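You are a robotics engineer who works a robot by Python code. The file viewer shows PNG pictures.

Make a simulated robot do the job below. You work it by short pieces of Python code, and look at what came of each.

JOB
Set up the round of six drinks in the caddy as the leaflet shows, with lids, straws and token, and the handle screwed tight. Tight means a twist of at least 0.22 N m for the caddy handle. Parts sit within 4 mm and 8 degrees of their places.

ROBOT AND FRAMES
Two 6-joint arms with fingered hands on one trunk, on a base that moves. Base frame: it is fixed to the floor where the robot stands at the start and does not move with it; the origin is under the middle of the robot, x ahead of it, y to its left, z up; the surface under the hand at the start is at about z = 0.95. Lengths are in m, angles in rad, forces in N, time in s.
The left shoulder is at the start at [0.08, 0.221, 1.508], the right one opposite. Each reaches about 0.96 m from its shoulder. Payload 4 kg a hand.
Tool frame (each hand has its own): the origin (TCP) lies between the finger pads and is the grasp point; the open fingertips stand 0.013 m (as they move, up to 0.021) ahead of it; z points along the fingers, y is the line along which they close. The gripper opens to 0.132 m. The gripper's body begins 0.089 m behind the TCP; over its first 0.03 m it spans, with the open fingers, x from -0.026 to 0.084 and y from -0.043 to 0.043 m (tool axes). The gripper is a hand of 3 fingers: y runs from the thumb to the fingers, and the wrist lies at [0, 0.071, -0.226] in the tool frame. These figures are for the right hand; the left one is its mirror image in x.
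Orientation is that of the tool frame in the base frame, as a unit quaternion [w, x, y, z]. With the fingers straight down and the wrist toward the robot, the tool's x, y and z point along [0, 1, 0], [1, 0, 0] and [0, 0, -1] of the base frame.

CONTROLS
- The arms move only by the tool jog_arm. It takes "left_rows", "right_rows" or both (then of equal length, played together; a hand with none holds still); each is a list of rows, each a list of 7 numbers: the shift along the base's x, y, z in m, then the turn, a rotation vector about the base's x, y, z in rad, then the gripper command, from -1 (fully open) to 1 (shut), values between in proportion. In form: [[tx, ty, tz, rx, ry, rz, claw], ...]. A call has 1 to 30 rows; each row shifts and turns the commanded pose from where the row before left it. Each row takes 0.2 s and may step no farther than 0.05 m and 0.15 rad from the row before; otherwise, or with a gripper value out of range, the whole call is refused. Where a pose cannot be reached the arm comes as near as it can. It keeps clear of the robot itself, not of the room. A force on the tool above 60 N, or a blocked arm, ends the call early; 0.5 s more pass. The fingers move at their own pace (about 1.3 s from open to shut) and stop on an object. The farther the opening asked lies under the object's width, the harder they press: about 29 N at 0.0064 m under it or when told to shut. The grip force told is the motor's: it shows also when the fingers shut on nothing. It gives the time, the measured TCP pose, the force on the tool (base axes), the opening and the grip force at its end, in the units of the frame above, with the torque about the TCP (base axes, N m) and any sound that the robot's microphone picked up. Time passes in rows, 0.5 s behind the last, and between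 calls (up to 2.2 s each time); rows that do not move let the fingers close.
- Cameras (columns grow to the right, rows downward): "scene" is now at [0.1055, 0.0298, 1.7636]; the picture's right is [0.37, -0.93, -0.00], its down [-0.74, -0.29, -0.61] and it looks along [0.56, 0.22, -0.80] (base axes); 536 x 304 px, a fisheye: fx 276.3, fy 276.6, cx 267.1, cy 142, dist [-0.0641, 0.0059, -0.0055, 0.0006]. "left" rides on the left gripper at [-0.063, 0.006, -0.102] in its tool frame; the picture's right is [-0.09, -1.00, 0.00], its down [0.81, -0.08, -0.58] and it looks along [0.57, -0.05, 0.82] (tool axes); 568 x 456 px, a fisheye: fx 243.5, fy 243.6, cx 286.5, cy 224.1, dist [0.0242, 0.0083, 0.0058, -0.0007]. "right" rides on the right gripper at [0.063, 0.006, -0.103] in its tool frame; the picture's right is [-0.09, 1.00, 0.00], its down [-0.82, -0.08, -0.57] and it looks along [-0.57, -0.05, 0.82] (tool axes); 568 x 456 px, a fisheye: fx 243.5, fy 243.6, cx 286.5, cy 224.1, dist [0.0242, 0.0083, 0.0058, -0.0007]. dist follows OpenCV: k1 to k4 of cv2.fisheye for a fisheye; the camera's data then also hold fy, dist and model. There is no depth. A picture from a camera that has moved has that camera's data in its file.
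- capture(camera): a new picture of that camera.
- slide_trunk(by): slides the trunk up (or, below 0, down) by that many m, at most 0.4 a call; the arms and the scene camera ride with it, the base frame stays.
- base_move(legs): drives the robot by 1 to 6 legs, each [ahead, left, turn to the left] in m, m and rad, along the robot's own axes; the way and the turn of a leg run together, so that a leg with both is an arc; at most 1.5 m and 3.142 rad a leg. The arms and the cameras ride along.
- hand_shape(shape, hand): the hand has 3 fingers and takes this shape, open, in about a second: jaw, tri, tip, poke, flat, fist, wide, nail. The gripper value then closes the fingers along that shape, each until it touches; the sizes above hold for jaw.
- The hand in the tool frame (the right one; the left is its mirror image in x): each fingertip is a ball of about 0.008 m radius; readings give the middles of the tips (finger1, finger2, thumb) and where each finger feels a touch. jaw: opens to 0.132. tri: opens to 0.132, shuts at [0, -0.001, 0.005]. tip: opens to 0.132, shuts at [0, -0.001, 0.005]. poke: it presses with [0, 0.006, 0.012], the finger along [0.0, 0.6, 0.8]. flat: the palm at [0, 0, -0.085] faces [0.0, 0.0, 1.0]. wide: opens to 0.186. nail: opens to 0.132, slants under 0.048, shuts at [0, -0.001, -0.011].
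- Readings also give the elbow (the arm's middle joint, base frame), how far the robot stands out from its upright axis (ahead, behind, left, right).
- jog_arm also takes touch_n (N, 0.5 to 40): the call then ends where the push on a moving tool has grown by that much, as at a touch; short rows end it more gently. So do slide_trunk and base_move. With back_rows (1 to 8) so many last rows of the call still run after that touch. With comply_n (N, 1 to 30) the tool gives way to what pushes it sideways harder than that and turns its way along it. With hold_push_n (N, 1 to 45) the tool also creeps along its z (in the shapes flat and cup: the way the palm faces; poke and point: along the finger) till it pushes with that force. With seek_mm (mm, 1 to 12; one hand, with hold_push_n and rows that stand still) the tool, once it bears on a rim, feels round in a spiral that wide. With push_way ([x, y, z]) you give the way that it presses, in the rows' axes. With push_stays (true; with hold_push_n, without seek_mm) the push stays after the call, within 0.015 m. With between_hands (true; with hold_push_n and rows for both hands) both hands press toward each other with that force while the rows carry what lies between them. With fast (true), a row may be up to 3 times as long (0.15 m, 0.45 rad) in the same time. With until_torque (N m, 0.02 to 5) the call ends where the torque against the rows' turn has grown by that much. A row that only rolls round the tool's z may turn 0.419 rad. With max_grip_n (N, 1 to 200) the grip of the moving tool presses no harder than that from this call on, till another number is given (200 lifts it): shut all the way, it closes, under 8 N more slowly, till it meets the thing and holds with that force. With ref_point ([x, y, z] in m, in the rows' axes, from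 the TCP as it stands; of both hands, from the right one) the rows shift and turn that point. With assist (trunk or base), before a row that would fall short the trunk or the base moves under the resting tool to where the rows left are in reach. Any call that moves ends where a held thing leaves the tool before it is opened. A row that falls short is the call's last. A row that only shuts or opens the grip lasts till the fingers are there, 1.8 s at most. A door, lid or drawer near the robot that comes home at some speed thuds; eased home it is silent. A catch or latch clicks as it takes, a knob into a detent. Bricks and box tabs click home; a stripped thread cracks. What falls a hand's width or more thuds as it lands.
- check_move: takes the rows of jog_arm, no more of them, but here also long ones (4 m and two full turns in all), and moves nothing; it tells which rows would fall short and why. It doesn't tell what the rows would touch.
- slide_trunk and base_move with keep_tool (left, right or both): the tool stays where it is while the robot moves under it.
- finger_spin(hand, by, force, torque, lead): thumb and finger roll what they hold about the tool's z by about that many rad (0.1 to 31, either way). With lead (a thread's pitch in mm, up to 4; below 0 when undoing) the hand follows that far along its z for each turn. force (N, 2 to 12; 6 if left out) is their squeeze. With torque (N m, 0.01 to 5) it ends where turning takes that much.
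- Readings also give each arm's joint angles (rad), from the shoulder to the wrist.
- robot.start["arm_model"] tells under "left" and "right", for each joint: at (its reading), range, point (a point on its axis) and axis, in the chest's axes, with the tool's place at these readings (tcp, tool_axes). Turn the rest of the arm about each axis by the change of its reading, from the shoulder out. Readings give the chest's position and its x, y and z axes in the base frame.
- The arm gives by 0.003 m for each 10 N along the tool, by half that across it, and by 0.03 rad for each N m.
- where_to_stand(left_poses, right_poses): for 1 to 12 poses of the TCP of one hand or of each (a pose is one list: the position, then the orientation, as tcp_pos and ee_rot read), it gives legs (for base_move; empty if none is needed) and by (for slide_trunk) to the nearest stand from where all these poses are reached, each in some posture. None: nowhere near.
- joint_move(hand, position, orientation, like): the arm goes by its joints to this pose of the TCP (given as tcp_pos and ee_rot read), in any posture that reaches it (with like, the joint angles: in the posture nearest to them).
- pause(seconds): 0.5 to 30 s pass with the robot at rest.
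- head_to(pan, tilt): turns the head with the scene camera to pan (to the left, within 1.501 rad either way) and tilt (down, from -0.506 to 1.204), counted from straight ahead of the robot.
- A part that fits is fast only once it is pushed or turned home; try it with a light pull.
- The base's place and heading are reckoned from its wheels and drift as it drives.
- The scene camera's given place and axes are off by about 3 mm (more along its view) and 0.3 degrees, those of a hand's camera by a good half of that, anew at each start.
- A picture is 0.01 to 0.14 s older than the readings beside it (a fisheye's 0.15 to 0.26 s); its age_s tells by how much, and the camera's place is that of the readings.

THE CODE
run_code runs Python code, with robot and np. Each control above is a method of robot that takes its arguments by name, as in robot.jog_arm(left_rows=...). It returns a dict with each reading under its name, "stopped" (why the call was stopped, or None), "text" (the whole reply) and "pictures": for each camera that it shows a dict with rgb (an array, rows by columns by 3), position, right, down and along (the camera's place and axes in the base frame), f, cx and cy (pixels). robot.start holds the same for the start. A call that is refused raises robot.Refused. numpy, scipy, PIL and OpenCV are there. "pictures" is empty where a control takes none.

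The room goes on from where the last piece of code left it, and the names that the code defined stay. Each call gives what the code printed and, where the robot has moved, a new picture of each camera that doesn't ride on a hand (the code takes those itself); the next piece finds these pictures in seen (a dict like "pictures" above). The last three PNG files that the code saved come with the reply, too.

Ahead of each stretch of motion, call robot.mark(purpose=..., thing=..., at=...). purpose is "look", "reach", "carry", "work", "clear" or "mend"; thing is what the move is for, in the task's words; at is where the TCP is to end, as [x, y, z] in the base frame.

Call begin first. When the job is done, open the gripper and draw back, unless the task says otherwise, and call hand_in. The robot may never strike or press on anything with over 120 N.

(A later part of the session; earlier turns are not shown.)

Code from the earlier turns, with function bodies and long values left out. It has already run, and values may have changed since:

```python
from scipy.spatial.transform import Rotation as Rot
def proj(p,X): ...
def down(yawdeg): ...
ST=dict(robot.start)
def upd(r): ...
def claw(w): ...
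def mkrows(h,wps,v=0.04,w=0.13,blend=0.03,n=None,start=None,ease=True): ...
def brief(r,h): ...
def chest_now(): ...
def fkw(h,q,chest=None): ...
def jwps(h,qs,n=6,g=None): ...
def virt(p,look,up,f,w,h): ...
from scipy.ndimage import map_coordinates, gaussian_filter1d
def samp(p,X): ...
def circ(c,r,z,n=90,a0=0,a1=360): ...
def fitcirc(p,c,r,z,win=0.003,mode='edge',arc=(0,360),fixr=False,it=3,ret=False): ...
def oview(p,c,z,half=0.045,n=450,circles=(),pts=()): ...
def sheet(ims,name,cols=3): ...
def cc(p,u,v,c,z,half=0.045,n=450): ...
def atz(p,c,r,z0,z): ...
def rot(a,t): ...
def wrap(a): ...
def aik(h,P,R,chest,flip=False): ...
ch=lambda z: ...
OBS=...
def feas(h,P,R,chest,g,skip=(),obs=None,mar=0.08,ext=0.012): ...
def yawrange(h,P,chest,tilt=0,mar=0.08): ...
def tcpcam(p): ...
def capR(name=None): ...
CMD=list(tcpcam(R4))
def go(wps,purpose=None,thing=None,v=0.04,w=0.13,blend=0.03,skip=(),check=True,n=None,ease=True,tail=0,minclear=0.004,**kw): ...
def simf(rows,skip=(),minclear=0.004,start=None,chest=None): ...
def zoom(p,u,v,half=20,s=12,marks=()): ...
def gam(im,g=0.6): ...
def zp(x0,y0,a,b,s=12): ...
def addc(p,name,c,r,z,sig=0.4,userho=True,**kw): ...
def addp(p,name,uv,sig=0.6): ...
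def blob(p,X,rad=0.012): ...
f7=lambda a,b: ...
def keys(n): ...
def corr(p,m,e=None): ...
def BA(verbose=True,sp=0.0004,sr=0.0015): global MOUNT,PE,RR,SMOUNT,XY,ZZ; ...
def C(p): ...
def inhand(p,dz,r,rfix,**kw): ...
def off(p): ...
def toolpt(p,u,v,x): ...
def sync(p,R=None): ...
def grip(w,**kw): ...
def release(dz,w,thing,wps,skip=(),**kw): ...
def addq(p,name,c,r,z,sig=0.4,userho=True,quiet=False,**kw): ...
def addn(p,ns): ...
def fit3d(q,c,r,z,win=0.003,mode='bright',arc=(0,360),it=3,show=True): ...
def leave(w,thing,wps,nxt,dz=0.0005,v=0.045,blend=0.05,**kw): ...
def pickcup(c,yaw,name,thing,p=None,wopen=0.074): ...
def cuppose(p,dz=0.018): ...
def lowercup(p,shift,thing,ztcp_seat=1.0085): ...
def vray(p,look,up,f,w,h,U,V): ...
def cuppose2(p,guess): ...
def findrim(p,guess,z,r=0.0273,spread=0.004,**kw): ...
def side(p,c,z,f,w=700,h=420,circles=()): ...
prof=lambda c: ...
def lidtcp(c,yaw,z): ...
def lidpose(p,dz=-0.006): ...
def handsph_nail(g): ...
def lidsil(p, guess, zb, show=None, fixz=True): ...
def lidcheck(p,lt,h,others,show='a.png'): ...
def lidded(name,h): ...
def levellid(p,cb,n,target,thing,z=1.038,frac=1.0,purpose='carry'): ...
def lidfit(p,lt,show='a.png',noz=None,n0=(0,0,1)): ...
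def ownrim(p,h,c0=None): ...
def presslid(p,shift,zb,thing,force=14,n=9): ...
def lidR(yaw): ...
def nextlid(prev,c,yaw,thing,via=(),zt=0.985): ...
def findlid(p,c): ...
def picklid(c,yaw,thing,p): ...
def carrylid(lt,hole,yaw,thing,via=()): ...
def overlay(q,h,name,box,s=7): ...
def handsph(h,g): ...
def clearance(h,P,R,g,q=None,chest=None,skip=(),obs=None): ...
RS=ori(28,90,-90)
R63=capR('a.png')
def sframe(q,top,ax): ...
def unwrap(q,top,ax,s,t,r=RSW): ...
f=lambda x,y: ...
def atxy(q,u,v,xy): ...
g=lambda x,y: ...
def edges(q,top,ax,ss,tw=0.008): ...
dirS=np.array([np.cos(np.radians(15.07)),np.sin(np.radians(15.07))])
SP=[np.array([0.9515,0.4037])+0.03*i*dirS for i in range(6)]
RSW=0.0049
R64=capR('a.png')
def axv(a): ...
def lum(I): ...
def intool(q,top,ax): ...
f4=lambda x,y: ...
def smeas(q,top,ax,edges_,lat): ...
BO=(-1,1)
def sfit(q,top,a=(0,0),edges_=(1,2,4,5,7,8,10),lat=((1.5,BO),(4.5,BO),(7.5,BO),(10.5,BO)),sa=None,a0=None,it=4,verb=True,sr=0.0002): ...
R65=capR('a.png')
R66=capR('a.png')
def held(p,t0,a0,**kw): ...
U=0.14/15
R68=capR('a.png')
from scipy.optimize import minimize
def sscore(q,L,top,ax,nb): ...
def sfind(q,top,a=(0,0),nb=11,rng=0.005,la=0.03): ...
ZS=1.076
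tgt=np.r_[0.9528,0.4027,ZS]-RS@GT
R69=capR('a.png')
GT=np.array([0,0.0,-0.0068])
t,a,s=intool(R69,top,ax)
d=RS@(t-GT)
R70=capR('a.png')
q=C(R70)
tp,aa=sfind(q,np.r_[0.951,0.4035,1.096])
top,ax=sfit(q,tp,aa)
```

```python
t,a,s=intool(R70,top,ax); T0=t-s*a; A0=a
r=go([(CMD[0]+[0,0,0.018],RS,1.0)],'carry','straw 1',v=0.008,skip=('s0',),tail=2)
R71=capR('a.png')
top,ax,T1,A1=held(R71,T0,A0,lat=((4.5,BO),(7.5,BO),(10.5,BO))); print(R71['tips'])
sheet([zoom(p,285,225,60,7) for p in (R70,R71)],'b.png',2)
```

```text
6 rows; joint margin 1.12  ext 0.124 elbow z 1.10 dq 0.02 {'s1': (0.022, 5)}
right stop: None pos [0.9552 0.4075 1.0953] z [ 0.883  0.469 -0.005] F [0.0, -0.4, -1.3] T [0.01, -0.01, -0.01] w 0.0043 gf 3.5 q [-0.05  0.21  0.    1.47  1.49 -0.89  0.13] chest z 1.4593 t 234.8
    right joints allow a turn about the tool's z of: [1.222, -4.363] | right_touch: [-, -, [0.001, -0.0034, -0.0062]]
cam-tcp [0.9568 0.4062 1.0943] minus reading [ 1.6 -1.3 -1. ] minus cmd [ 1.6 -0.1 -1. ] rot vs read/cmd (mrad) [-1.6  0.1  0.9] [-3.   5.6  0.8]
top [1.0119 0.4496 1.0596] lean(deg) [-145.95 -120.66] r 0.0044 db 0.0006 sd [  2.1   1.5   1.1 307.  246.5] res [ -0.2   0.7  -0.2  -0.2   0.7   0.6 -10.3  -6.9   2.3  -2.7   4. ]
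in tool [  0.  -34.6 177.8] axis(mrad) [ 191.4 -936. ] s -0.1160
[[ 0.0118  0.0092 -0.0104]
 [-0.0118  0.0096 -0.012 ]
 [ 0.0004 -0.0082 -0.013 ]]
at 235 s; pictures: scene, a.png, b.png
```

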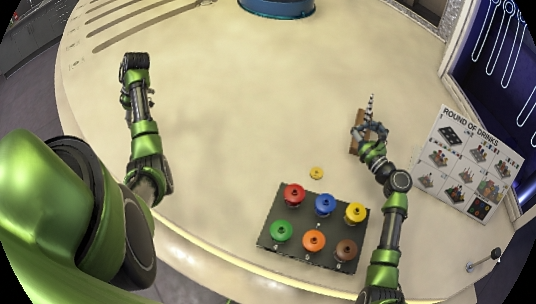

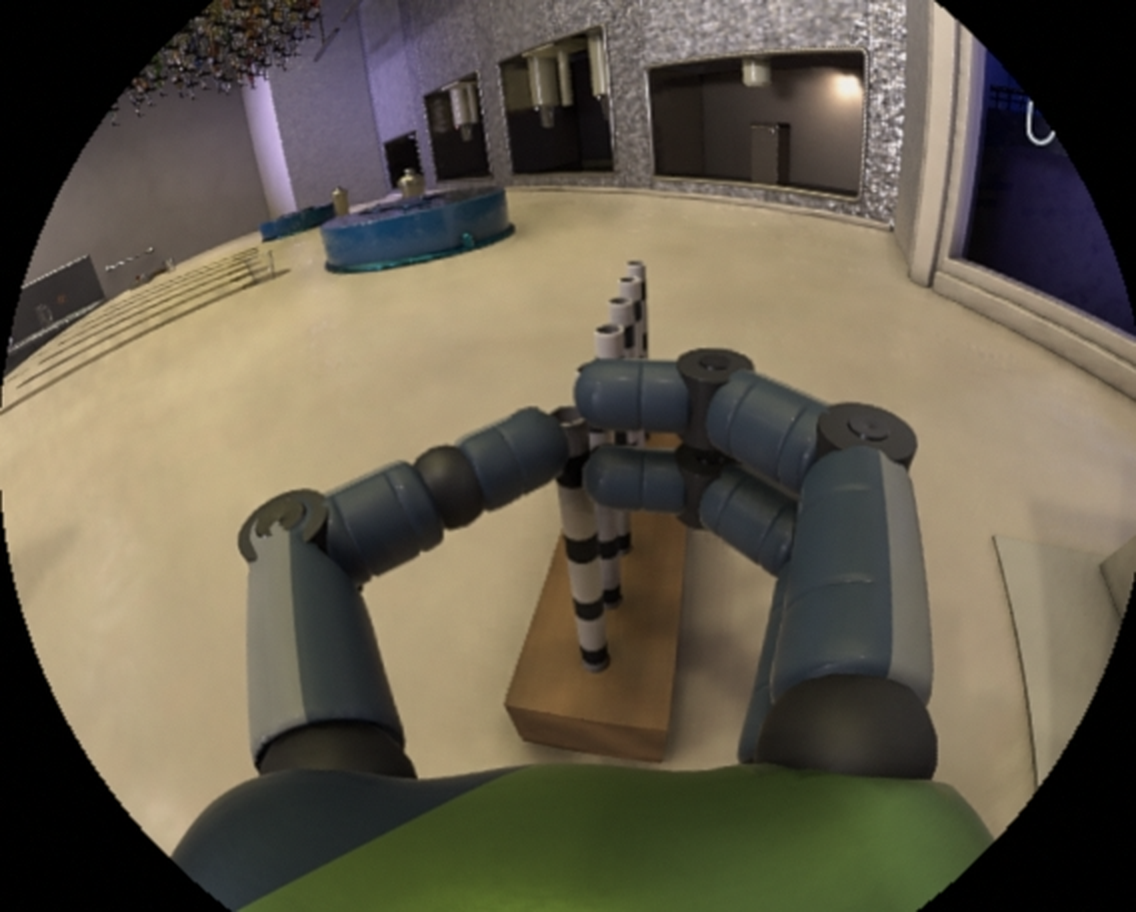

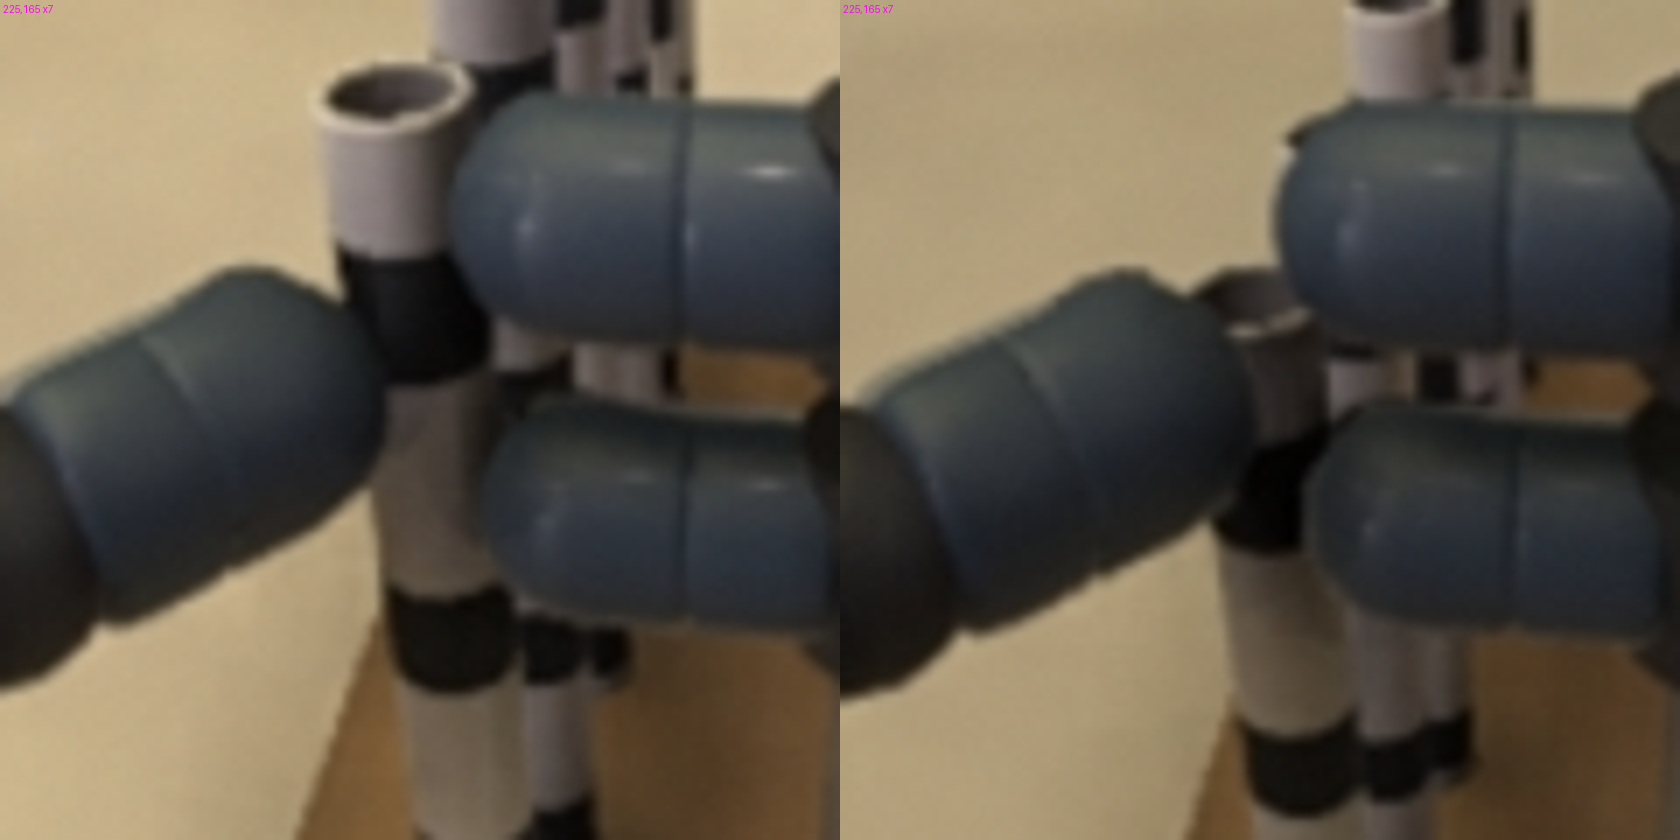

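```python
print(ST['right_mean force']); print(chest_now())
q=C(R71); tp,aa=sfind(q,np.r_[0.954,0.4045,1.096],a=(-0.02,-0.01)); top,ax=sfit(q,tp,aa,edges_=(2,4,5,7,8,10),lat=((4.5,(-1,1)),(7.5,(-1,1)),(10.5,BO))); print(intool(R71,top,ax))
c0=list(chest_now())
def tiltR(yaw,tilt,az=25):
    # wrist leans back toward the robot (fingers point outward along az)
    return Rot.from_rotvec(-np.radians(tilt)*np.array([-np.sin(np.radians(az)),np.cos(np.radians(az)),0])).as_matrix()@down(yaw)
print(tiltR(-120,10)[:,2])
for cz in (1.42,1.46,1.52,1.58):
    ch=list(c0); ch[2]=cz
    print('chest',cz)
    for i in range(6):
        out=[]
        for yaw in (-135,-120,-105,-90,-75,-60):
            best=None
            for tl in range(0,40,2):
                ok=True
                for z in (1.08,1.125):
                    s=aik('right',np.r_[SP[i],z],tiltR(yaw,tl),ch)
                    if s is None or s[1]<0.06 or s[3]<0.008: ok=False
                if ok: best=tl; break
            out.append(best)
        print('  s%d min tilt'%i,out)
    for h in range(1,7):
        ys=[y for y in range(-220,0,10) if all((lambda s:s is not None and s[1]>0.06)(aik('right',np.r_[XY['H%d'%h],z],down(y),ch)) for z in (1.09,1.175))]
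        print('  H%d'%h,ys)
```

```text
[-0.27, -0.02, -0.12]
(0.2216, 0.2976, 1.4593, np.float64(0.24711302806432617))
top [0.9558 0.4058 1.0956] lean(deg) [-2.29 -1.11] r 0.0050 db -0.0001 sd [ 1.8  1.2  1.7 11.9  8.7] res [-0.1  0.2 -0.  -0.6  0.4  0.  -0.5  0.8 -0.4  1.6 -0.8  0.6  0.5]
(array([ 0.    , -0.0001, -0.0012]), array([-0.9993, -0.0017, -0.038 ]), np.float64(0.0012258126005503113))
[ 0.1574  0.0734 -0.9848]
chest 1.42
  s0 min tilt [0, 0, 0, 0, 0, 0]
  s1 min tilt [0, 0, 0, 0, 0, 4]
  s2 min tilt [0, 0, 0, 2, 6, 12]
  s3 min tilt [0, 2, 6, 10, 14, 20]
  s4 min tilt [8, 10, 14, 18, 24, 28]
  s5 min tilt [16, 20, 24, 28, 34, 38]
  H1 []
  H2 []
  H3 []
  H4 []
  H5 []
  H6 []
chest 1.46
  s0 min tilt [0, 0, 0, 0, 0, 0]
  s1 min tilt [0, 0, 0, 0, 0, 6]
  s2 min tilt [0, 0, 0, 4, 8, 14]
  s3 min tilt [2, 4, 8, 12, 16, 22]
  s4 min tilt [10, 12, 16, 22, 26, 30]
  s5 min tilt [20, 22, 28, 32, 38, None]
  H1 [-160, -150, -110, -100, -90]
  H2 []
  H3 []
  H4 []
  H5 []
  H6 []
chest 1.52
  s0 min tilt [0, 0, 0, 0, 0, 2]
  s1 min tilt [0, 0, 0, 0, 4, 10]
  s2 min tilt [0, 0, 4, 8, 14, 18]
  s3 min tilt [6, 8, 12, 18, 22, 28]
  s4 min tilt [16, 18, 24, 28, 34, 38]
  s5 min tilt [28, 32, 38, None, None, None]
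  H1 [-180, -170, -160, -150, -110, -100, -90, -80, -70]
  H2 [-180, -170, -160, -120, -110, -100, -90]
  H3 [-190, -180, -170, -130, -120, -110]
  H4 [-160, -150, -140, -100, -90, -80, -70]
  H5 [-160, -90]
  H6 []
chest 1.58
  s0 min tilt [0, 0, 0, 0, 2, 8]
  s1 min tilt [0, 0, 2, 6, 10, 16]
  s2 min tilt [4, 6, 10, 16, 20, 24]
  s3 min tilt [14, 16, 22, 26, 32, 36]
  s4 min tilt [28, 32, 38, None, None, None]
  s5 min tilt [None, None, None, None, None, None]
  H1 [-200, -190, -180, -170, -160, -150, -140, -110, -100, -90, -80, -70, -60]
  H2 [-200, -190, -180, -170, -160, -150, -120, -110, -100, -90, -80, -70]
  H3 [-210, -200, -190, -180, -170, -130, -120, -110, -100, -90]
  H4 [-180, -170, -160, -150, -140, -130, -100, -90, -80, -70, -60]
  H5 [-180, -170, -160, -150, -140, -110, -100, -90, -80, -70]
  H6 [-200, -190, -100, -90]
at 235 s; pictures: none, as the robot has not moved
```

```python
GS=np.array([0,0.0033,-0.011])   # straw axis at the tips' level, tool frame
RV=down(-90)
SP=[np.array([0.9512,0.4032])+0.03*i*dirS for i in range(6)]
for i in range(6): OBS['s%d'%i]=(SP[i][0],SP[i][1],0.005,1.097)
hov=np.r_[SP[0],1.124]-RV@GS
wps=[(CMD[0]+[-0.004,-0.002,0.012],RS,claw(0.022)),(np.r_[0.955,0.404,1.13],Rot.from_matrix(RS).__mul__(Rot.from_rotvec([0,-0.25,0])).as_matrix(),claw(0.022)),(hov,RV,claw(0.022))]
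print(wps[1][1][:,2])
rows=mkrows('right',wps,start=tuple(CMD),blend=0.01); print(simf(rows,skip=('s0',)))
c=robot.check_move(right_rows=rows); print(c['text'][:600])
```

```text
[ 0.8555  0.4549 -0.2474]
15 rows; joint margin 0.38  ext 0.063 elbow z 1.10 dq 0.28 {'s1': (0.027, 0)}
True
every row is in reach
right fingertips at the last pose, as now bent (base frame): [[0.963, 0.396, 1.124], [0.939, 0.396, 1.125], [0.951, 0.415, 1.126]]
at 235 s; pictures: scene
```

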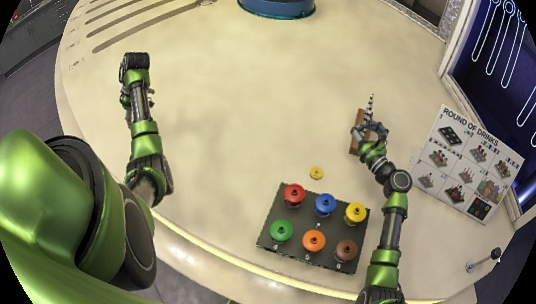

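```python
r=go(wps,'mend','straw 1',blend=0.01,skip=('s0',),tail=3)
R72=capR('a.png')
q=C(R72); uv=proj(q,np.array([np.r_[SP[i],1.096] for i in range(3)]+[np.r_[SP[0],0.989]]))
zoom(R72,285,215,90,5,marks=uv).save('b.png')
```

```text
18 rows; joint margin 0.38  ext 0.063 elbow z 1.10 dq 0.28 {'s1': (0.027, 0)}
right stop: None pos [0.9524 0.4071 1.1128] z [-0.004  0.002 -1.   ] F [0.4, 0.4, -0.3] T [-0.02, -0.02, 0.03] w 0.0216 gf 0.1 q [-0.12  0.87  0.    1.09  0.65 -1.65  2.09] chest z 1.4593 t 238.6
    right joints allow a turn about the tool's z of: [0.873, -0.873]
cam-tcp [0.953  0.4061 1.1129] minus reading [ 0.6 -1.   0.1] minus cmd [ 1.8 -0.4 -0.1] rot vs read/cmd (mrad) [-0.5 -0.9 -1.2] [1.5 3.1 0.8]
at 239 s; pictures: scene, a.png, b.png
```

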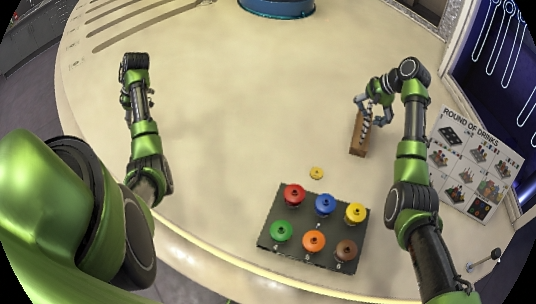

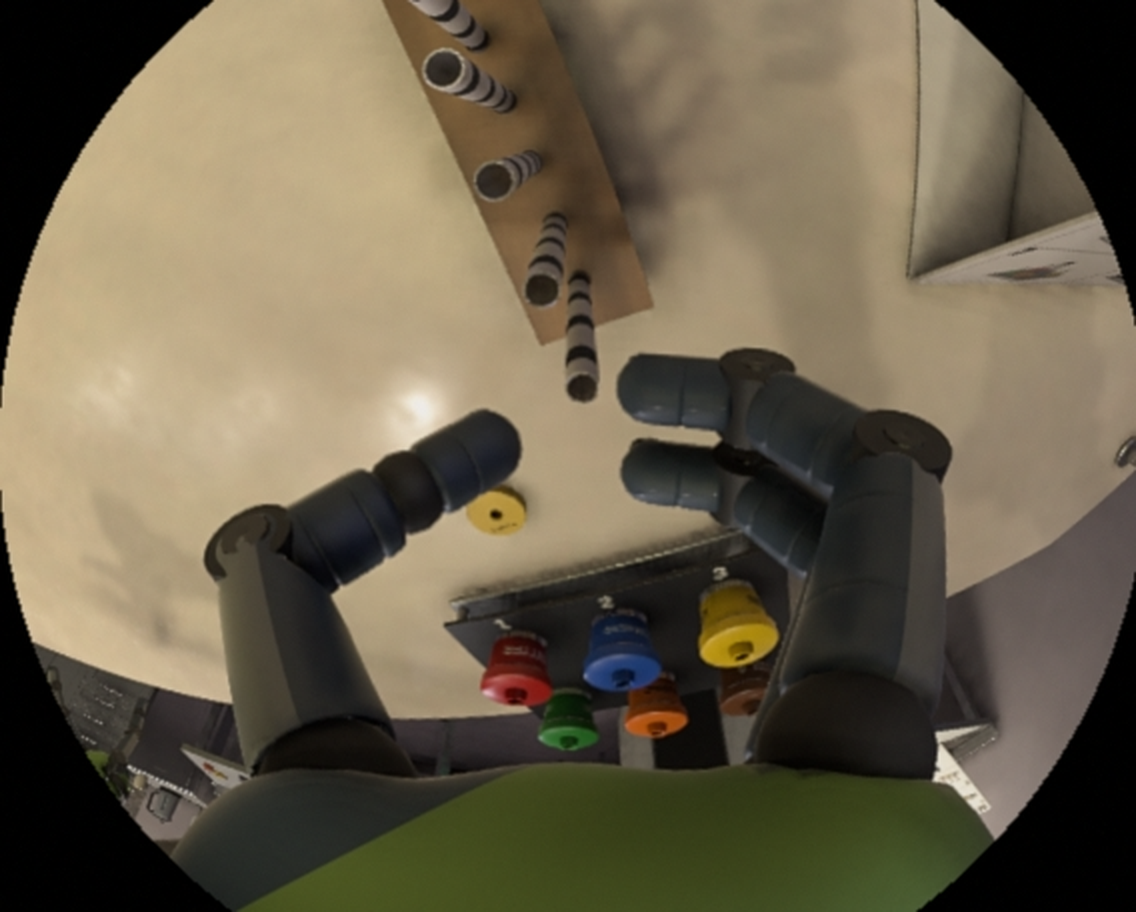

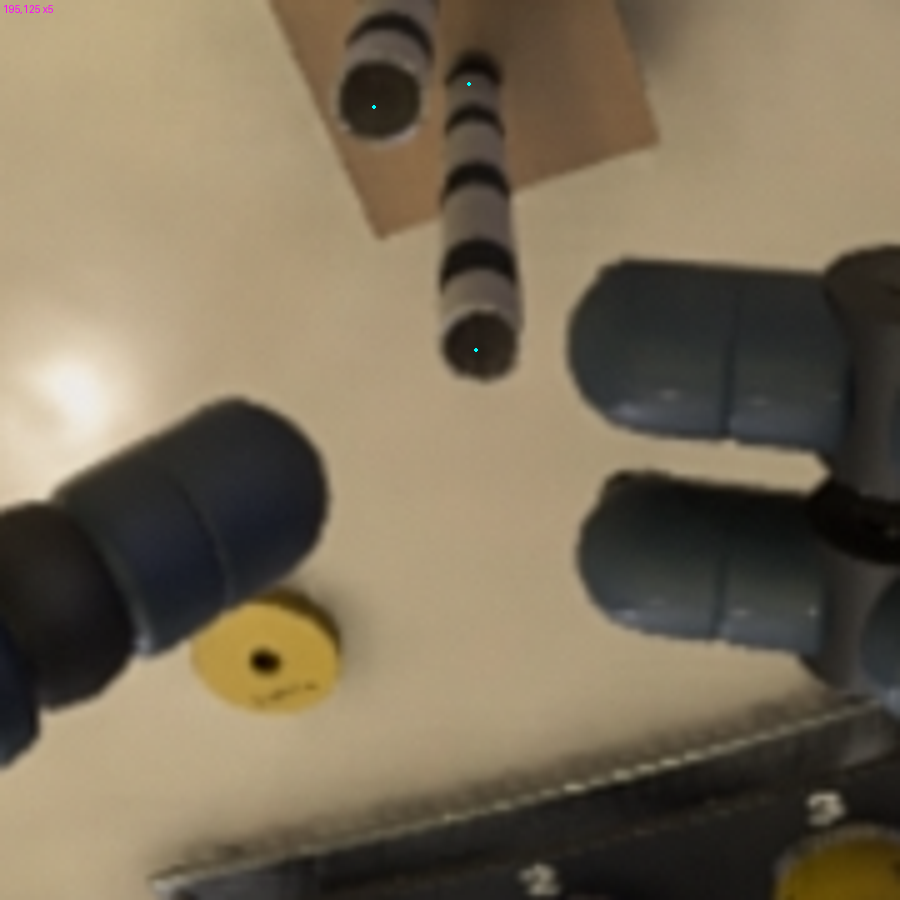

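```python
def topfit(q,xy,z=1.096,rng=0.004):
    """centre of a straw's dark opening, on the plane z"""
    L=lum(q['rgb'].astype(np.float32)); th=np.linspace(0,2*np.pi,32,endpoint=False); c=np.c_[np.cos(th),np.sin(th),0*th]
    def ring(p,r):
        uv=proj(q,np.r_[p,z]+r*c); return np.log(map_coordinates(L,[uv[:,1],uv[:,0]],order=1,mode='nearest')+10)
    def sc(p): 
        o=ring(p,0.0047); i=ring(p,0.0031); i2=ring(p,0.0015)
        return -(np.minimum(o-i,0.5).mean()-0.5*np.r_[i,i2].std())
    G=[(sc(np.array(xy)+[a,b]),a,b) for a in np.arange(-rng,rng+1e-6,0.0005) for b in np.arange(-rng,rng+1e-6,0.0005)]
    _,a,b=min(G); p0=np.array(xy)+[a,b]
    s=minimize(lambda x:sc(p0+x*1e-3),[0,0],method='Nelder-Mead',options=dict(xatol=0.02,fatol=1e-4,initial_simplex=[[0,0],[.3,0],[0,.3]]))
    return p0+s.x*1e-3,-s.fun
q=C(R72); ims=[]
for i in range(4):
    p,scv=topfit(q,SP[i]); print(i,p.round(4),((p-SP[i])*1e3).round(1),round(scv,2)); uv=proj(q,np.r_[p,1.096]); ims.append(zoom(R72,*uv,16,10,marks=[uv]))
sheet(ims,'a.png',4)
```

```text
0 [0.9519 0.4029] [ 0.7 -0.3] 0.46
1 [0.9812 0.4107] [ 1.1 -0.3] 0.46
2 [1.0093 0.4189] [0.1 0.1] 0.47
3 [1.0376 0.4262] [-0.5 -0.4] 0.45
at 239 s; pictures: a.png
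```

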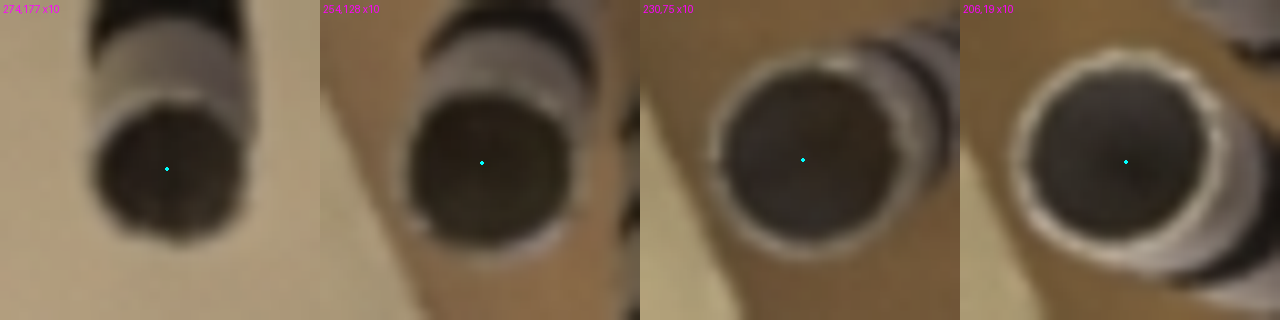

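```python
tgt=np.r_[0.9520,0.4028,1.066]-RV@GS; d=tgt-tcpcam(R72)[0]; print(d)
r=go([(CMD[0]+[d[0],d[1],-0.015],RV,claw(0.02)),(CMD[0]+d,RV,claw(0.016))],'mend','straw 1',v=0.02,blend=0.01,skip=('s0',),tail=2,minclear=0.002)
R73=capR('a.png')
p,scv=topfit(C(R73),[0.952,0.4028]); P,R=tcpcam(R73); print(p,scv,(R.T@(np.r_[p,1.096]-P)*1e3).round(1),R73['tips'])
```

```text
[-0.001  -0.     -0.0579]
7 rows; joint margin 0.39  ext 0.052 elbow z 1.24 dq 0.03 {'s1': (0.013, 3)}
right stop: None pos [0.9508 0.4075 1.0533] z [-0.004  0.002 -1.   ] F [-1.4, 0.3, 0.3] T [-0.01, 0.02, 0.02] w 0.0172 gf 0.0 q [-0.12  0.82  0.    1.    0.65 -1.54  2.02] chest z 1.4593 t 240.2
    right joints allow a turn about the tool's z of: [0.873, -0.698]
cam-tcp [0.9512 0.4066 1.0528] minus reading [ 0.4 -0.9 -0.5] minus cmd [ 1.   0.2 -2.3] rot vs read/cmd (mrad) [-1.1 -2.  -1.7] [0.9 2.  2.3]
[0.9527 0.4029] 0.4547159456363956 [  1.4   3.7 -43.2] [[ 0.0116  0.0157 -0.0119]
 [-0.0123  0.017  -0.0106]
 [-0.0002 -0.0172 -0.0116]]
at 240 s; pictures: scene, a.png
```

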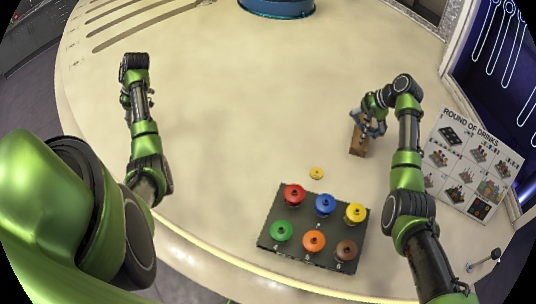

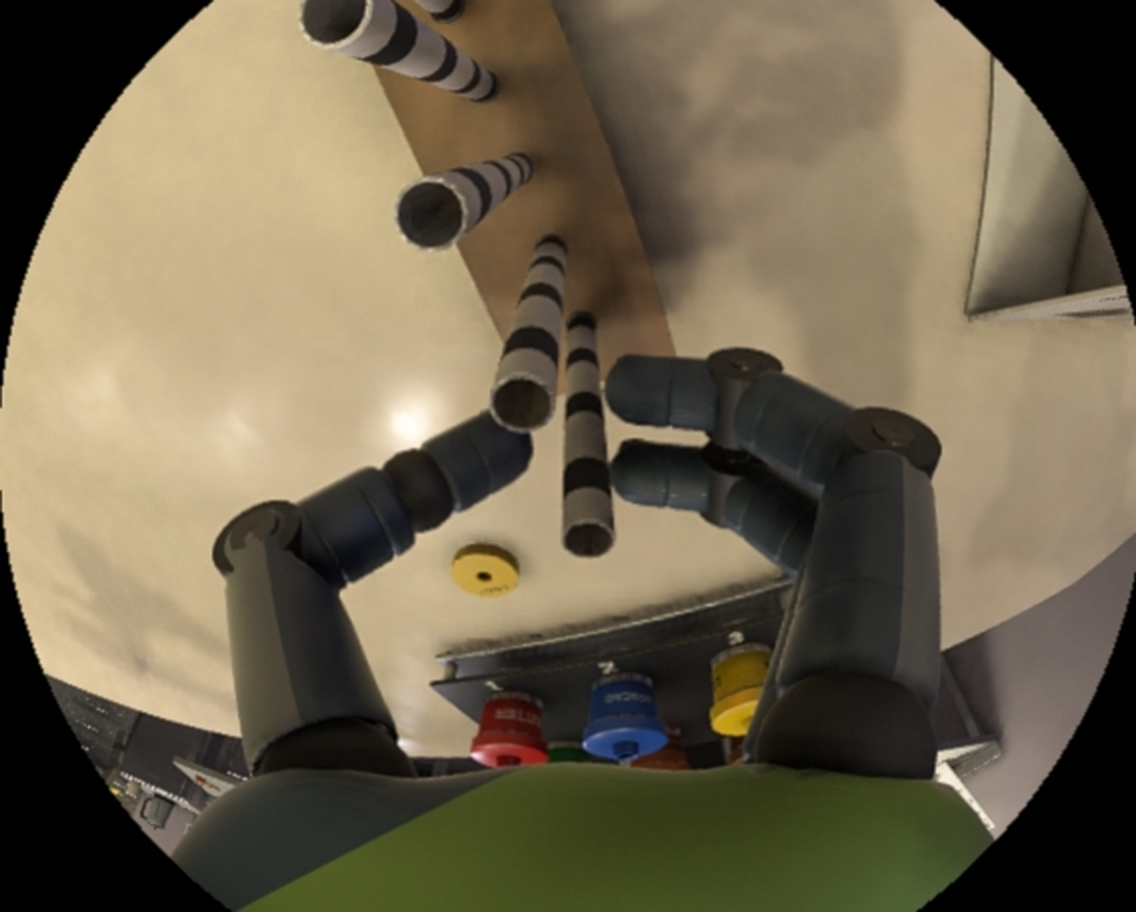

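```python
robot.mark(purpose='reach',thing='straw 1',at=[float(x) for x in CMD[0]])
r=grip(0.0,max_grip_n=2)
R74=capR('a.png'); print(R74['tips'])
sheet([zoom(p,290,215,75,5) for p in (R73,R74)],'b.png',2)
```

```text
right stop: None pos [0.9508 0.4076 1.0533] z [-0.004  0.002 -1.   ] F [0.2, -0.2, 0.8] T [0.0, -0.01, 0.04] w 0.0 gf 1.8 q [-0.12  0.82  0.    1.01  0.65 -1.54  2.02] chest z 1.4593 t 241.7
    right joints allow a turn about the tool's z of: [0.873, -0.698] | right_touch: [[0.0049, 0.0074, -0.011], [-0.0051, 0.0066, -0.0105], [0.0005, 0.0025, -0.0128]]
cam-tcp [0.9512 0.4066 1.0529] minus reading [ 0.4 -1.  -0.4] minus cmd [ 1.   0.1 -2.2] rot vs read/cmd (mrad) [-1.1 -2.1 -1.6] [0.9 1.9 2.4]
[[ 0.0116  0.0054 -0.0105]
 [-0.0117  0.0065 -0.011 ]
 [ 0.0001 -0.0054 -0.0122]]
at 242 s; pictures: scene, a.png, b.png
```

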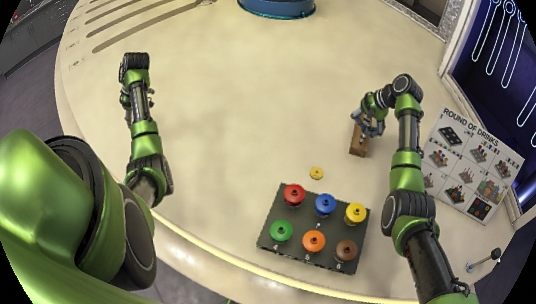

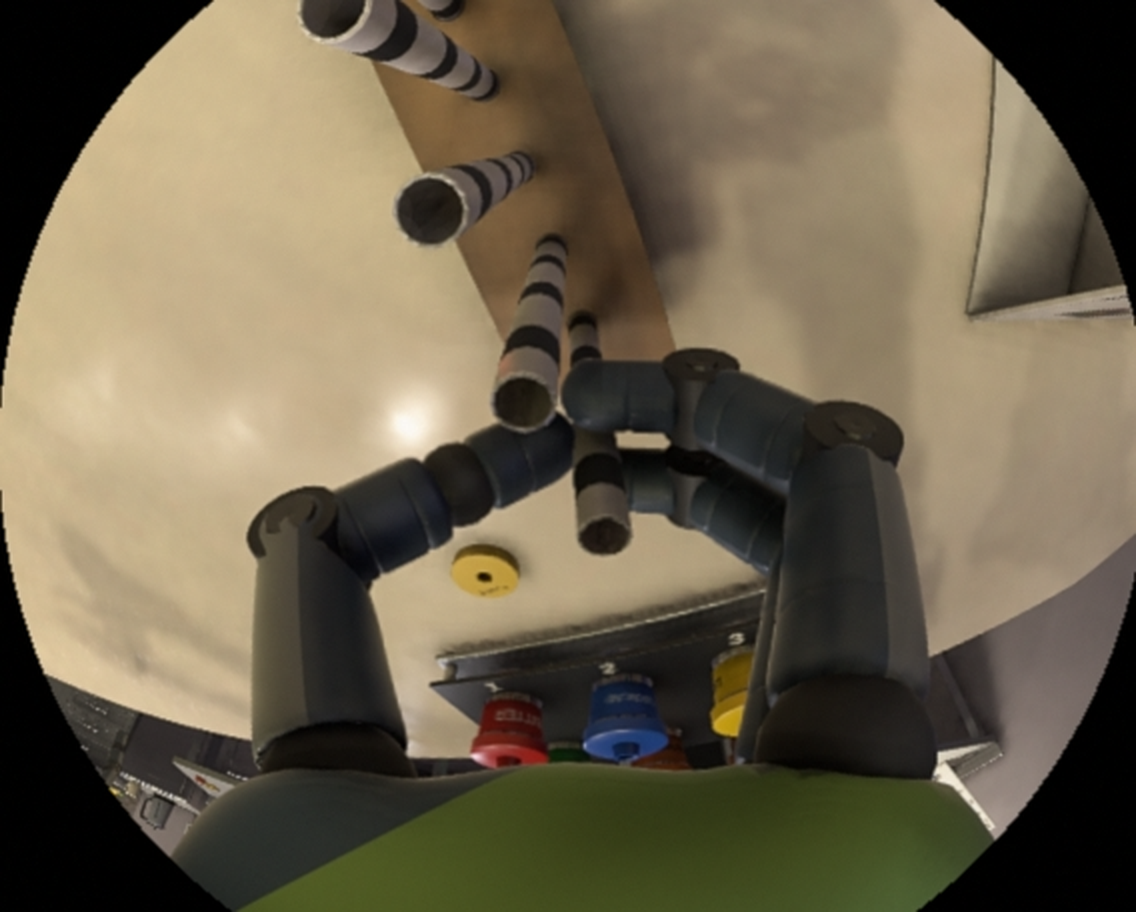

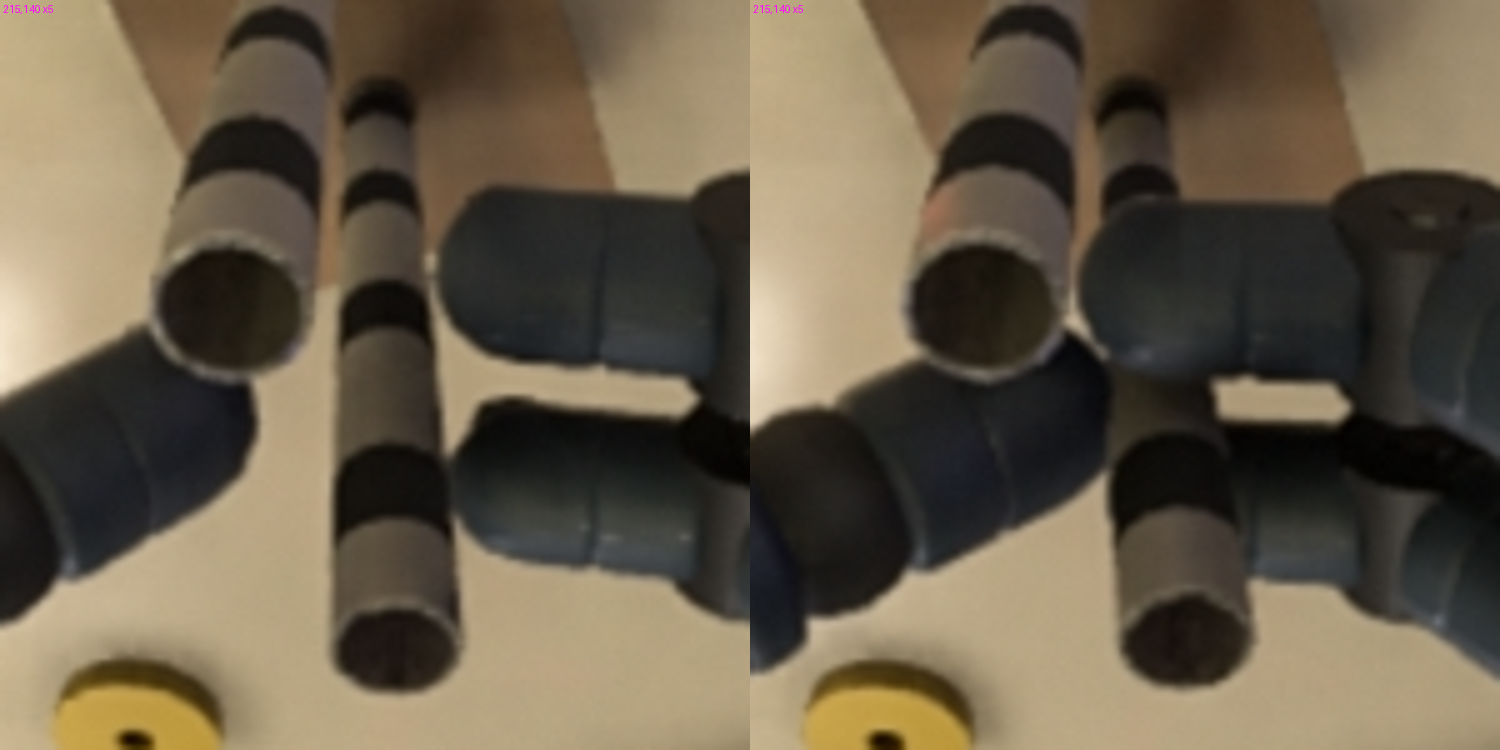

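```python
r=go([(CMD[0]+[0,0.002,0.02],RV,1.0)],'carry','straw 1',v=0.01,skip=('s0',),tail=2)
R75=capR('a.png'); print(R75['tips'],ST['right_mean force'])
sheet([zoom(p,290,215,75,5) for p in (R74,R75)],'b.png',2)
```

```text
6 rows; joint margin 0.45  ext 0.053 elbow z 1.24 dq 0.01 {'s1': (0.007, 5)}
right stop: None pos [0.949  0.4099 1.0743] z [-0.004  0.002 -1.   ] F [0.1, 0.1, -0.5] T [0.01, 0.01, 0.01] w 0.0 gf 2.0 q [-0.13  0.84  0.    1.04  0.65 -1.58  2.05] chest z 1.4593 t 242.9
    right joints allow a turn about the tool's z of: [0.873, -0.873] | right_touch: [[0.0039, 0.0077, -0.0107], [-0.0055, 0.0063, -0.011], [0.0015, 0.0019, -0.0127]]
cam-tcp [0.9505 0.4084 1.0733] minus reading [ 1.5 -1.5 -1. ] minus cmd [ 0.3 -0.1 -1.8] rot vs read/cmd (mrad) [-1.4 -0.2 -1.8] [0.6 3.8 2.2]
[[ 0.0116  0.0054 -0.0105]
 [-0.0123  0.0054 -0.0111]
 [ 0.0001 -0.0054 -0.0122]] [0.03, -0.06, 0.42]
at 243 s; pictures: scene, a.png, b.png
```

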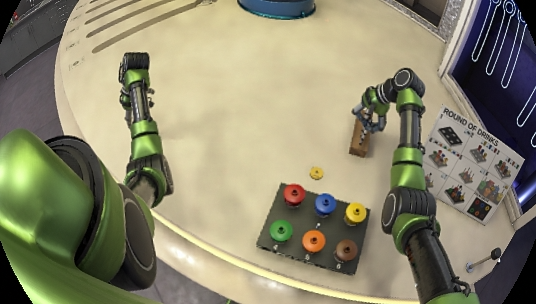

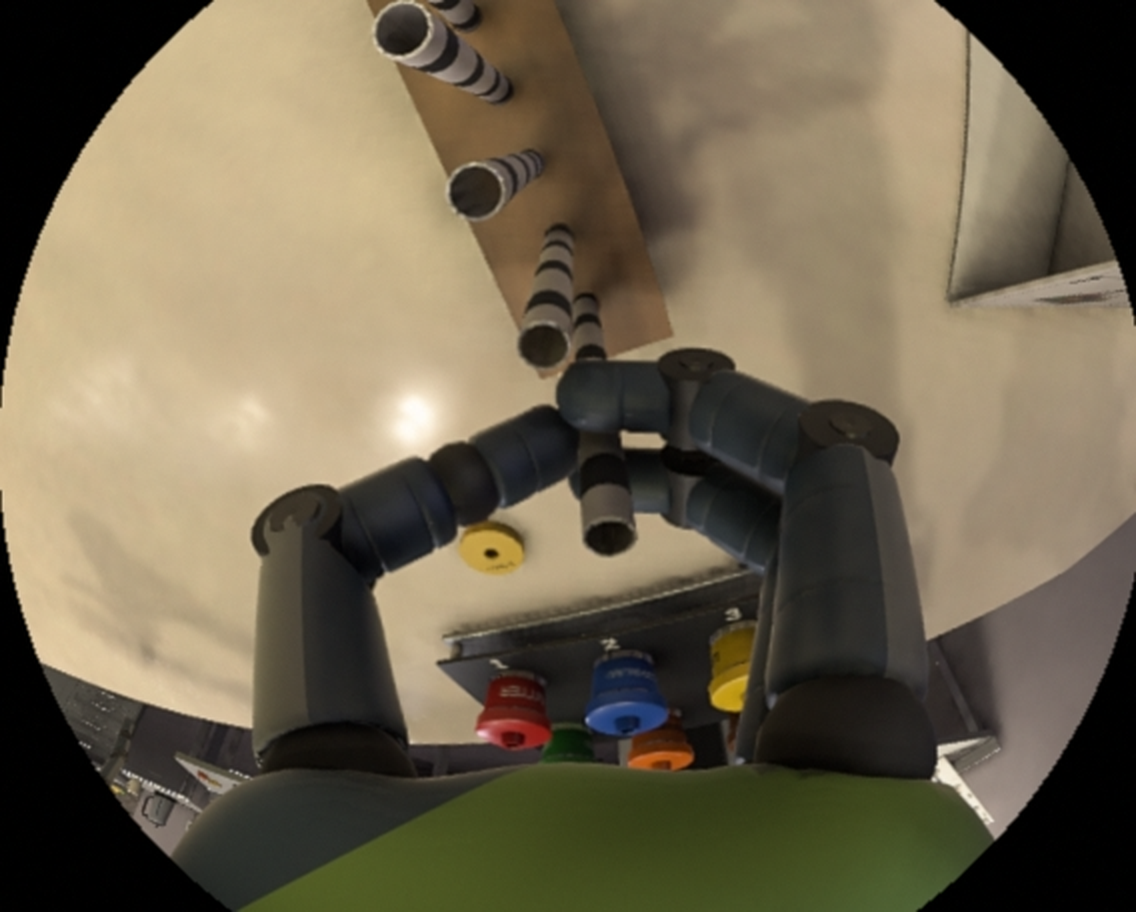

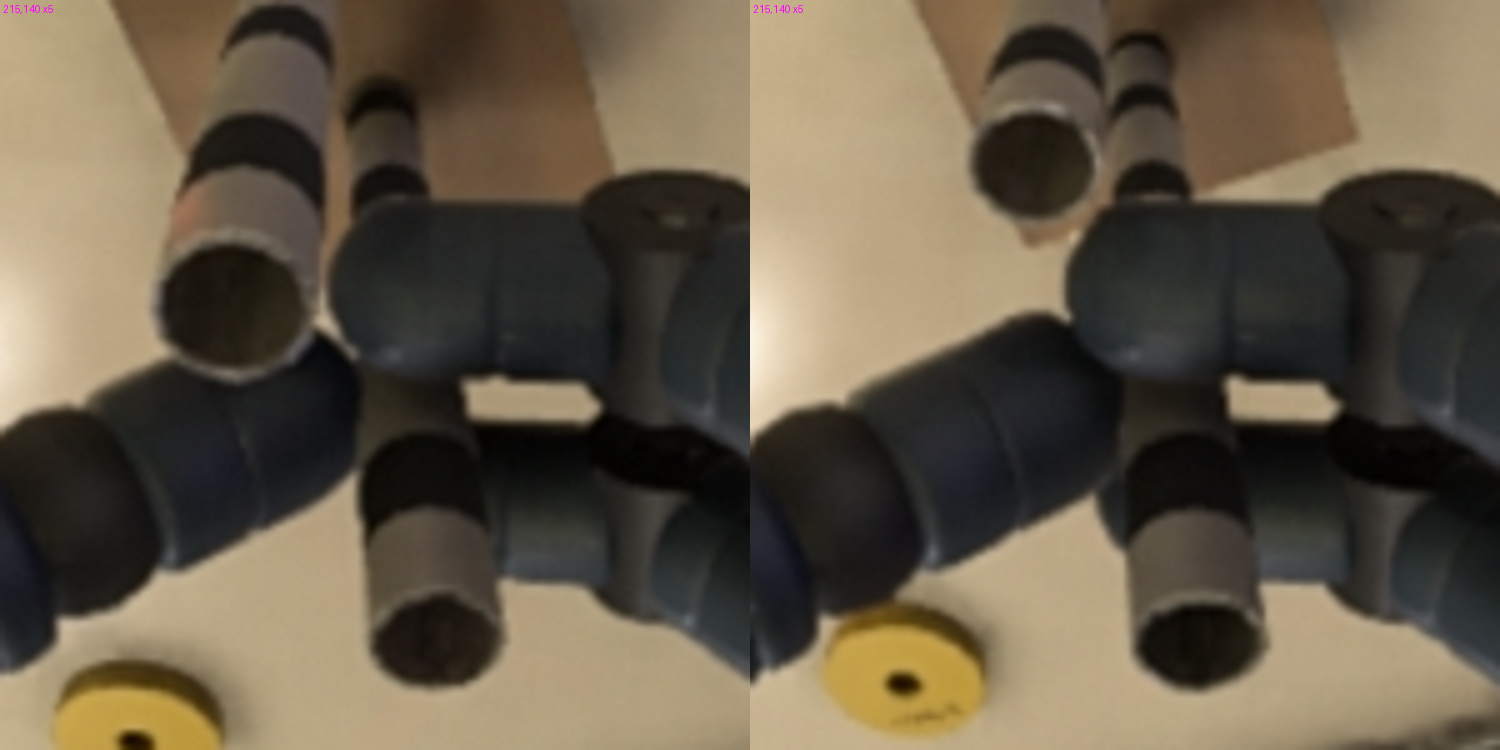

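```python
def okat(P,R,cz,mar=0.08,ext=0.008):
    ch=list(chest_now()); ch[2]=cz; s=aik('right',P,R,ch)
    return s is not None and s[1]>mar and s[3]>ext
for h in (6,5,4,3,2,1):
    out={}
    for y in (-120,-110,-100,-90,-80,-70):
        cs=[c for c in np.arange(1.40,1.585,0.01) if all(okat(np.r_[XY['H%d'%h],z],down(y),c) for z in (1.058,1.10,1.15))]
        out[y]=(round(min(cs),2),round(max(cs),2)) if cs else None
    print(h,out)
for i in range(1,6):
    for tl in (0,4,8,12,16,20):
        out={}
        for y in (-130,-120,-110,-100,-90):
            R=tiltR(y,tl); cs=[c for c in np.arange(1.30,1.585,0.01) if okat(np.r_[SP[i],1.066]-R@GS,R,c)]
            out[y]=float(round(max(cs),2)) if cs else None
        print('s',i,'tilt',tl,out)
        if i<3: break
```

```text
6 {-120: None, -110: (np.float64(1.58), np.float64(1.58)), -100: (np.float64(1.57), np.float64(1.58)), -90: (np.float64(1.55), np.float64(1.58)), -80: (np.float64(1.58), np.float64(1.58)), -70: None}
5 {-120: None, -110: (np.float64(1.53), np.float64(1.58)), -100: (np.float64(1.52), np.float64(1.58)), -90: (np.float64(1.5), np.float64(1.58)), -80: (np.float64(1.53), np.float64(1.58)), -70: (np.float64(1.55), np.float64(1.58))}
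4 {-120: None, -110: None, -100: (np.float64(1.5), np.float64(1.58)), -90: (np.float64(1.47), np.float64(1.58)), -80: (np.float64(1.49), np.float64(1.58)), -70: (np.float64(1.51), np.float64(1.58))}
3 {-120: (np.float64(1.47), np.float64(1.58)), -110: (np.float64(1.49), np.float64(1.58)), -100: (np.float64(1.51), np.float64(1.58)), -90: (np.float64(1.54), np.float64(1.58)), -80: (np.float64(1.58), np.float64(1.58)), -70: None}
2 {-120: (np.float64(1.49), np.float64(1.58)), -110: (np.float64(1.46), np.float64(1.58)), -100: (np.float64(1.47), np.float64(1.58)), -90: (np.float64(1.49), np.float64(1.58)), -80: (np.float64(1.52), np.float64(1.58)), -70: (np.float64(1.56), np.float64(1.58))}
1 {-120: None, -110: (np.float64(1.47), np.float64(1.58)), -100: (np.float64(1.43), np.float64(1.58)), -90: (np.float64(1.45), np.float64(1.58)), -80: (np.float64(1.47), np.float64(1.58)), -70: (np.float64(1.5), np.float64(1.58))}
s 1 tilt 0 {-130: 1.58, -120: 1.57, -110: 1.56, -100: 1.53, -90: 1.5}
s 2 tilt 0 {-130: 1.52, -120: 1.5, -110: 1.47, -100: 1.43, -90: 1.38}
s 3 tilt 0 {-130: 1.41, -120: 1.37, -110: None, -100: None, -90: None}
s 3 tilt 4 {-130: 1.46, -120: 1.44, -110: 1.4, -100: 1.34, -90: None}
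s 3 tilt 8 {-130: 1.5, -120: 1.49, -110: 1.46, -100: 1.43, -90: 1.37}
s 3 tilt 12 {-130: 1.53, -120: 1.52, -110: 1.5, -100: 1.47, -90: 1.44}
s 3 tilt 16 {-130: 1.56, -120: 1.54, -110: 1.53, -100: 1.51, -90: 1.48}
s 3 tilt 20 {-130: 1.57, -120: 1.56, -110: 1.55, -100: 1.53, -90: 1.51}
s 4 tilt 0 {-130: None, -120: None, -110: None, -100: None, -90: None}
s 4 tilt 4 {-130: None, -120: None, -110: None, -100: None, -90: None}
s 4 tilt 8 {-130: 1.39, -120: 1.35, -110: None, -100: None, -90: None}
s 4 tilt 12 {-130: 1.45, -120: 1.42, -110: 1.39, -100: 1.32, -90: None}
s 4 tilt 16 {-130: 1.48, -120: 1.47, -110: 1.44, -100: 1.41, -90: 1.35}
s 4 tilt 20 {-130: 1.51, -120: 1.5, -110: 1.48, -100: 1.45, -90: 1.42}
s 5 tilt 0 {-130: None, -120: None, -110: None, -100: None, -90: None}
s 5 tilt 4 {-130: None, -120: None, -110: None, -100: None, -90: None}
s 5 tilt 8 {-130: None, -120: None, -110: None, -100: None, -90: None}
s 5 tilt 12 {-130: None, -120: None, -110: None, -100: None, -90: None}
s 5 tilt 16 {-130: 1.36, -120: 1.32, -110: None, -100: None, -90: None}
s 5 tilt 20 {-130: 1.42, -120: 1.39, -110: 1.36, -100: None, -90: None}
at 243 s; pictures: none, as the robot has not moved
```

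```python
def trunk(by,purpose,thing,**kw):
    robot.mark(purpose=purpose,thing=thing,at=[float(x) for x in CMD[0]+[0,0,by]])
    r=upd(robot.slide_trunk(by=by,**kw)); CMD[0]=CMD[0]+[0,0,by]; brief(r,'right'); return r
r=trunk(0.11,'carry','straw 1')
del OBS['s0']
R76=capR('b.png')
if not r['stopped']:
    GS2=np.array([0,0.007,-0.011])
    tgt=np.r_[XY['H6'],1.152+0.011]-RV@GS2
    r=go([(tgt,RV,1.0)],'carry','straw 1',v=0.04,tail=3)
    R77=capR('a.png')
```

```text
right stop: None pos [0.9508 0.4089 1.1855] z [-0.006  0.002 -1.   ] F [0.0, 0.0, -0.3] T [0.0, 0.03, 0.0] w 0.0 gf 2.4 q [-0.13  0.84  0.    1.04  0.65 -1.58  2.05] chest z 1.5696 t 244.9
    right_touch: [[0.0039, 0.0066, -0.0113], [-0.0049, 0.0076, -0.0118], [0.0008, 0.0013, -0.0122]]
cam-tcp [0.9502 0.4079 1.1827] minus reading [-0.6 -1.  -2.8] minus cmd [ 0.  -0.6 -2.4] rot vs read/cmd (mrad) [ 0.3 -1.5 -2.8] [2.3 4.5 1.2]
15 rows; joint margin 0.12 (11, array([-0.2 , -0.21,  2.45,  0.64, -1.83,  2.32])) ext 0.076 elbow z 1.19 dq 0.20 {}
right stop: None pos [0.5785 0.281  1.1526] z [-0.004  0.002 -1.   ] F [0.0, 0.0, -0.1] T [-0.01, 0.02, 0.01] w 0.0 gf 2.1 q [-0.2  -0.21  0.    2.45  0.65 -1.83  2.32] chest z 1.5699 t 248.0
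    right joints allow a turn about the tool's z of: [0.698, -0.175] | right_touch: [[0.0049, 0.0063, -0.0114], [-0.0053, 0.0076, -0.011], [0.0014, 0.002, -0.0119]]
cam-tcp [0.5784 0.2812 1.1513] minus reading [-0.1  0.2 -1.3] minus cmd [ 0.8 -0.1 -0.7] rot vs read/cmd (mrad) [-0.1  0.2 -1.9] [1.9 4.2 2.1]
at 248 s; pictures: scene, b.png, a.png
```

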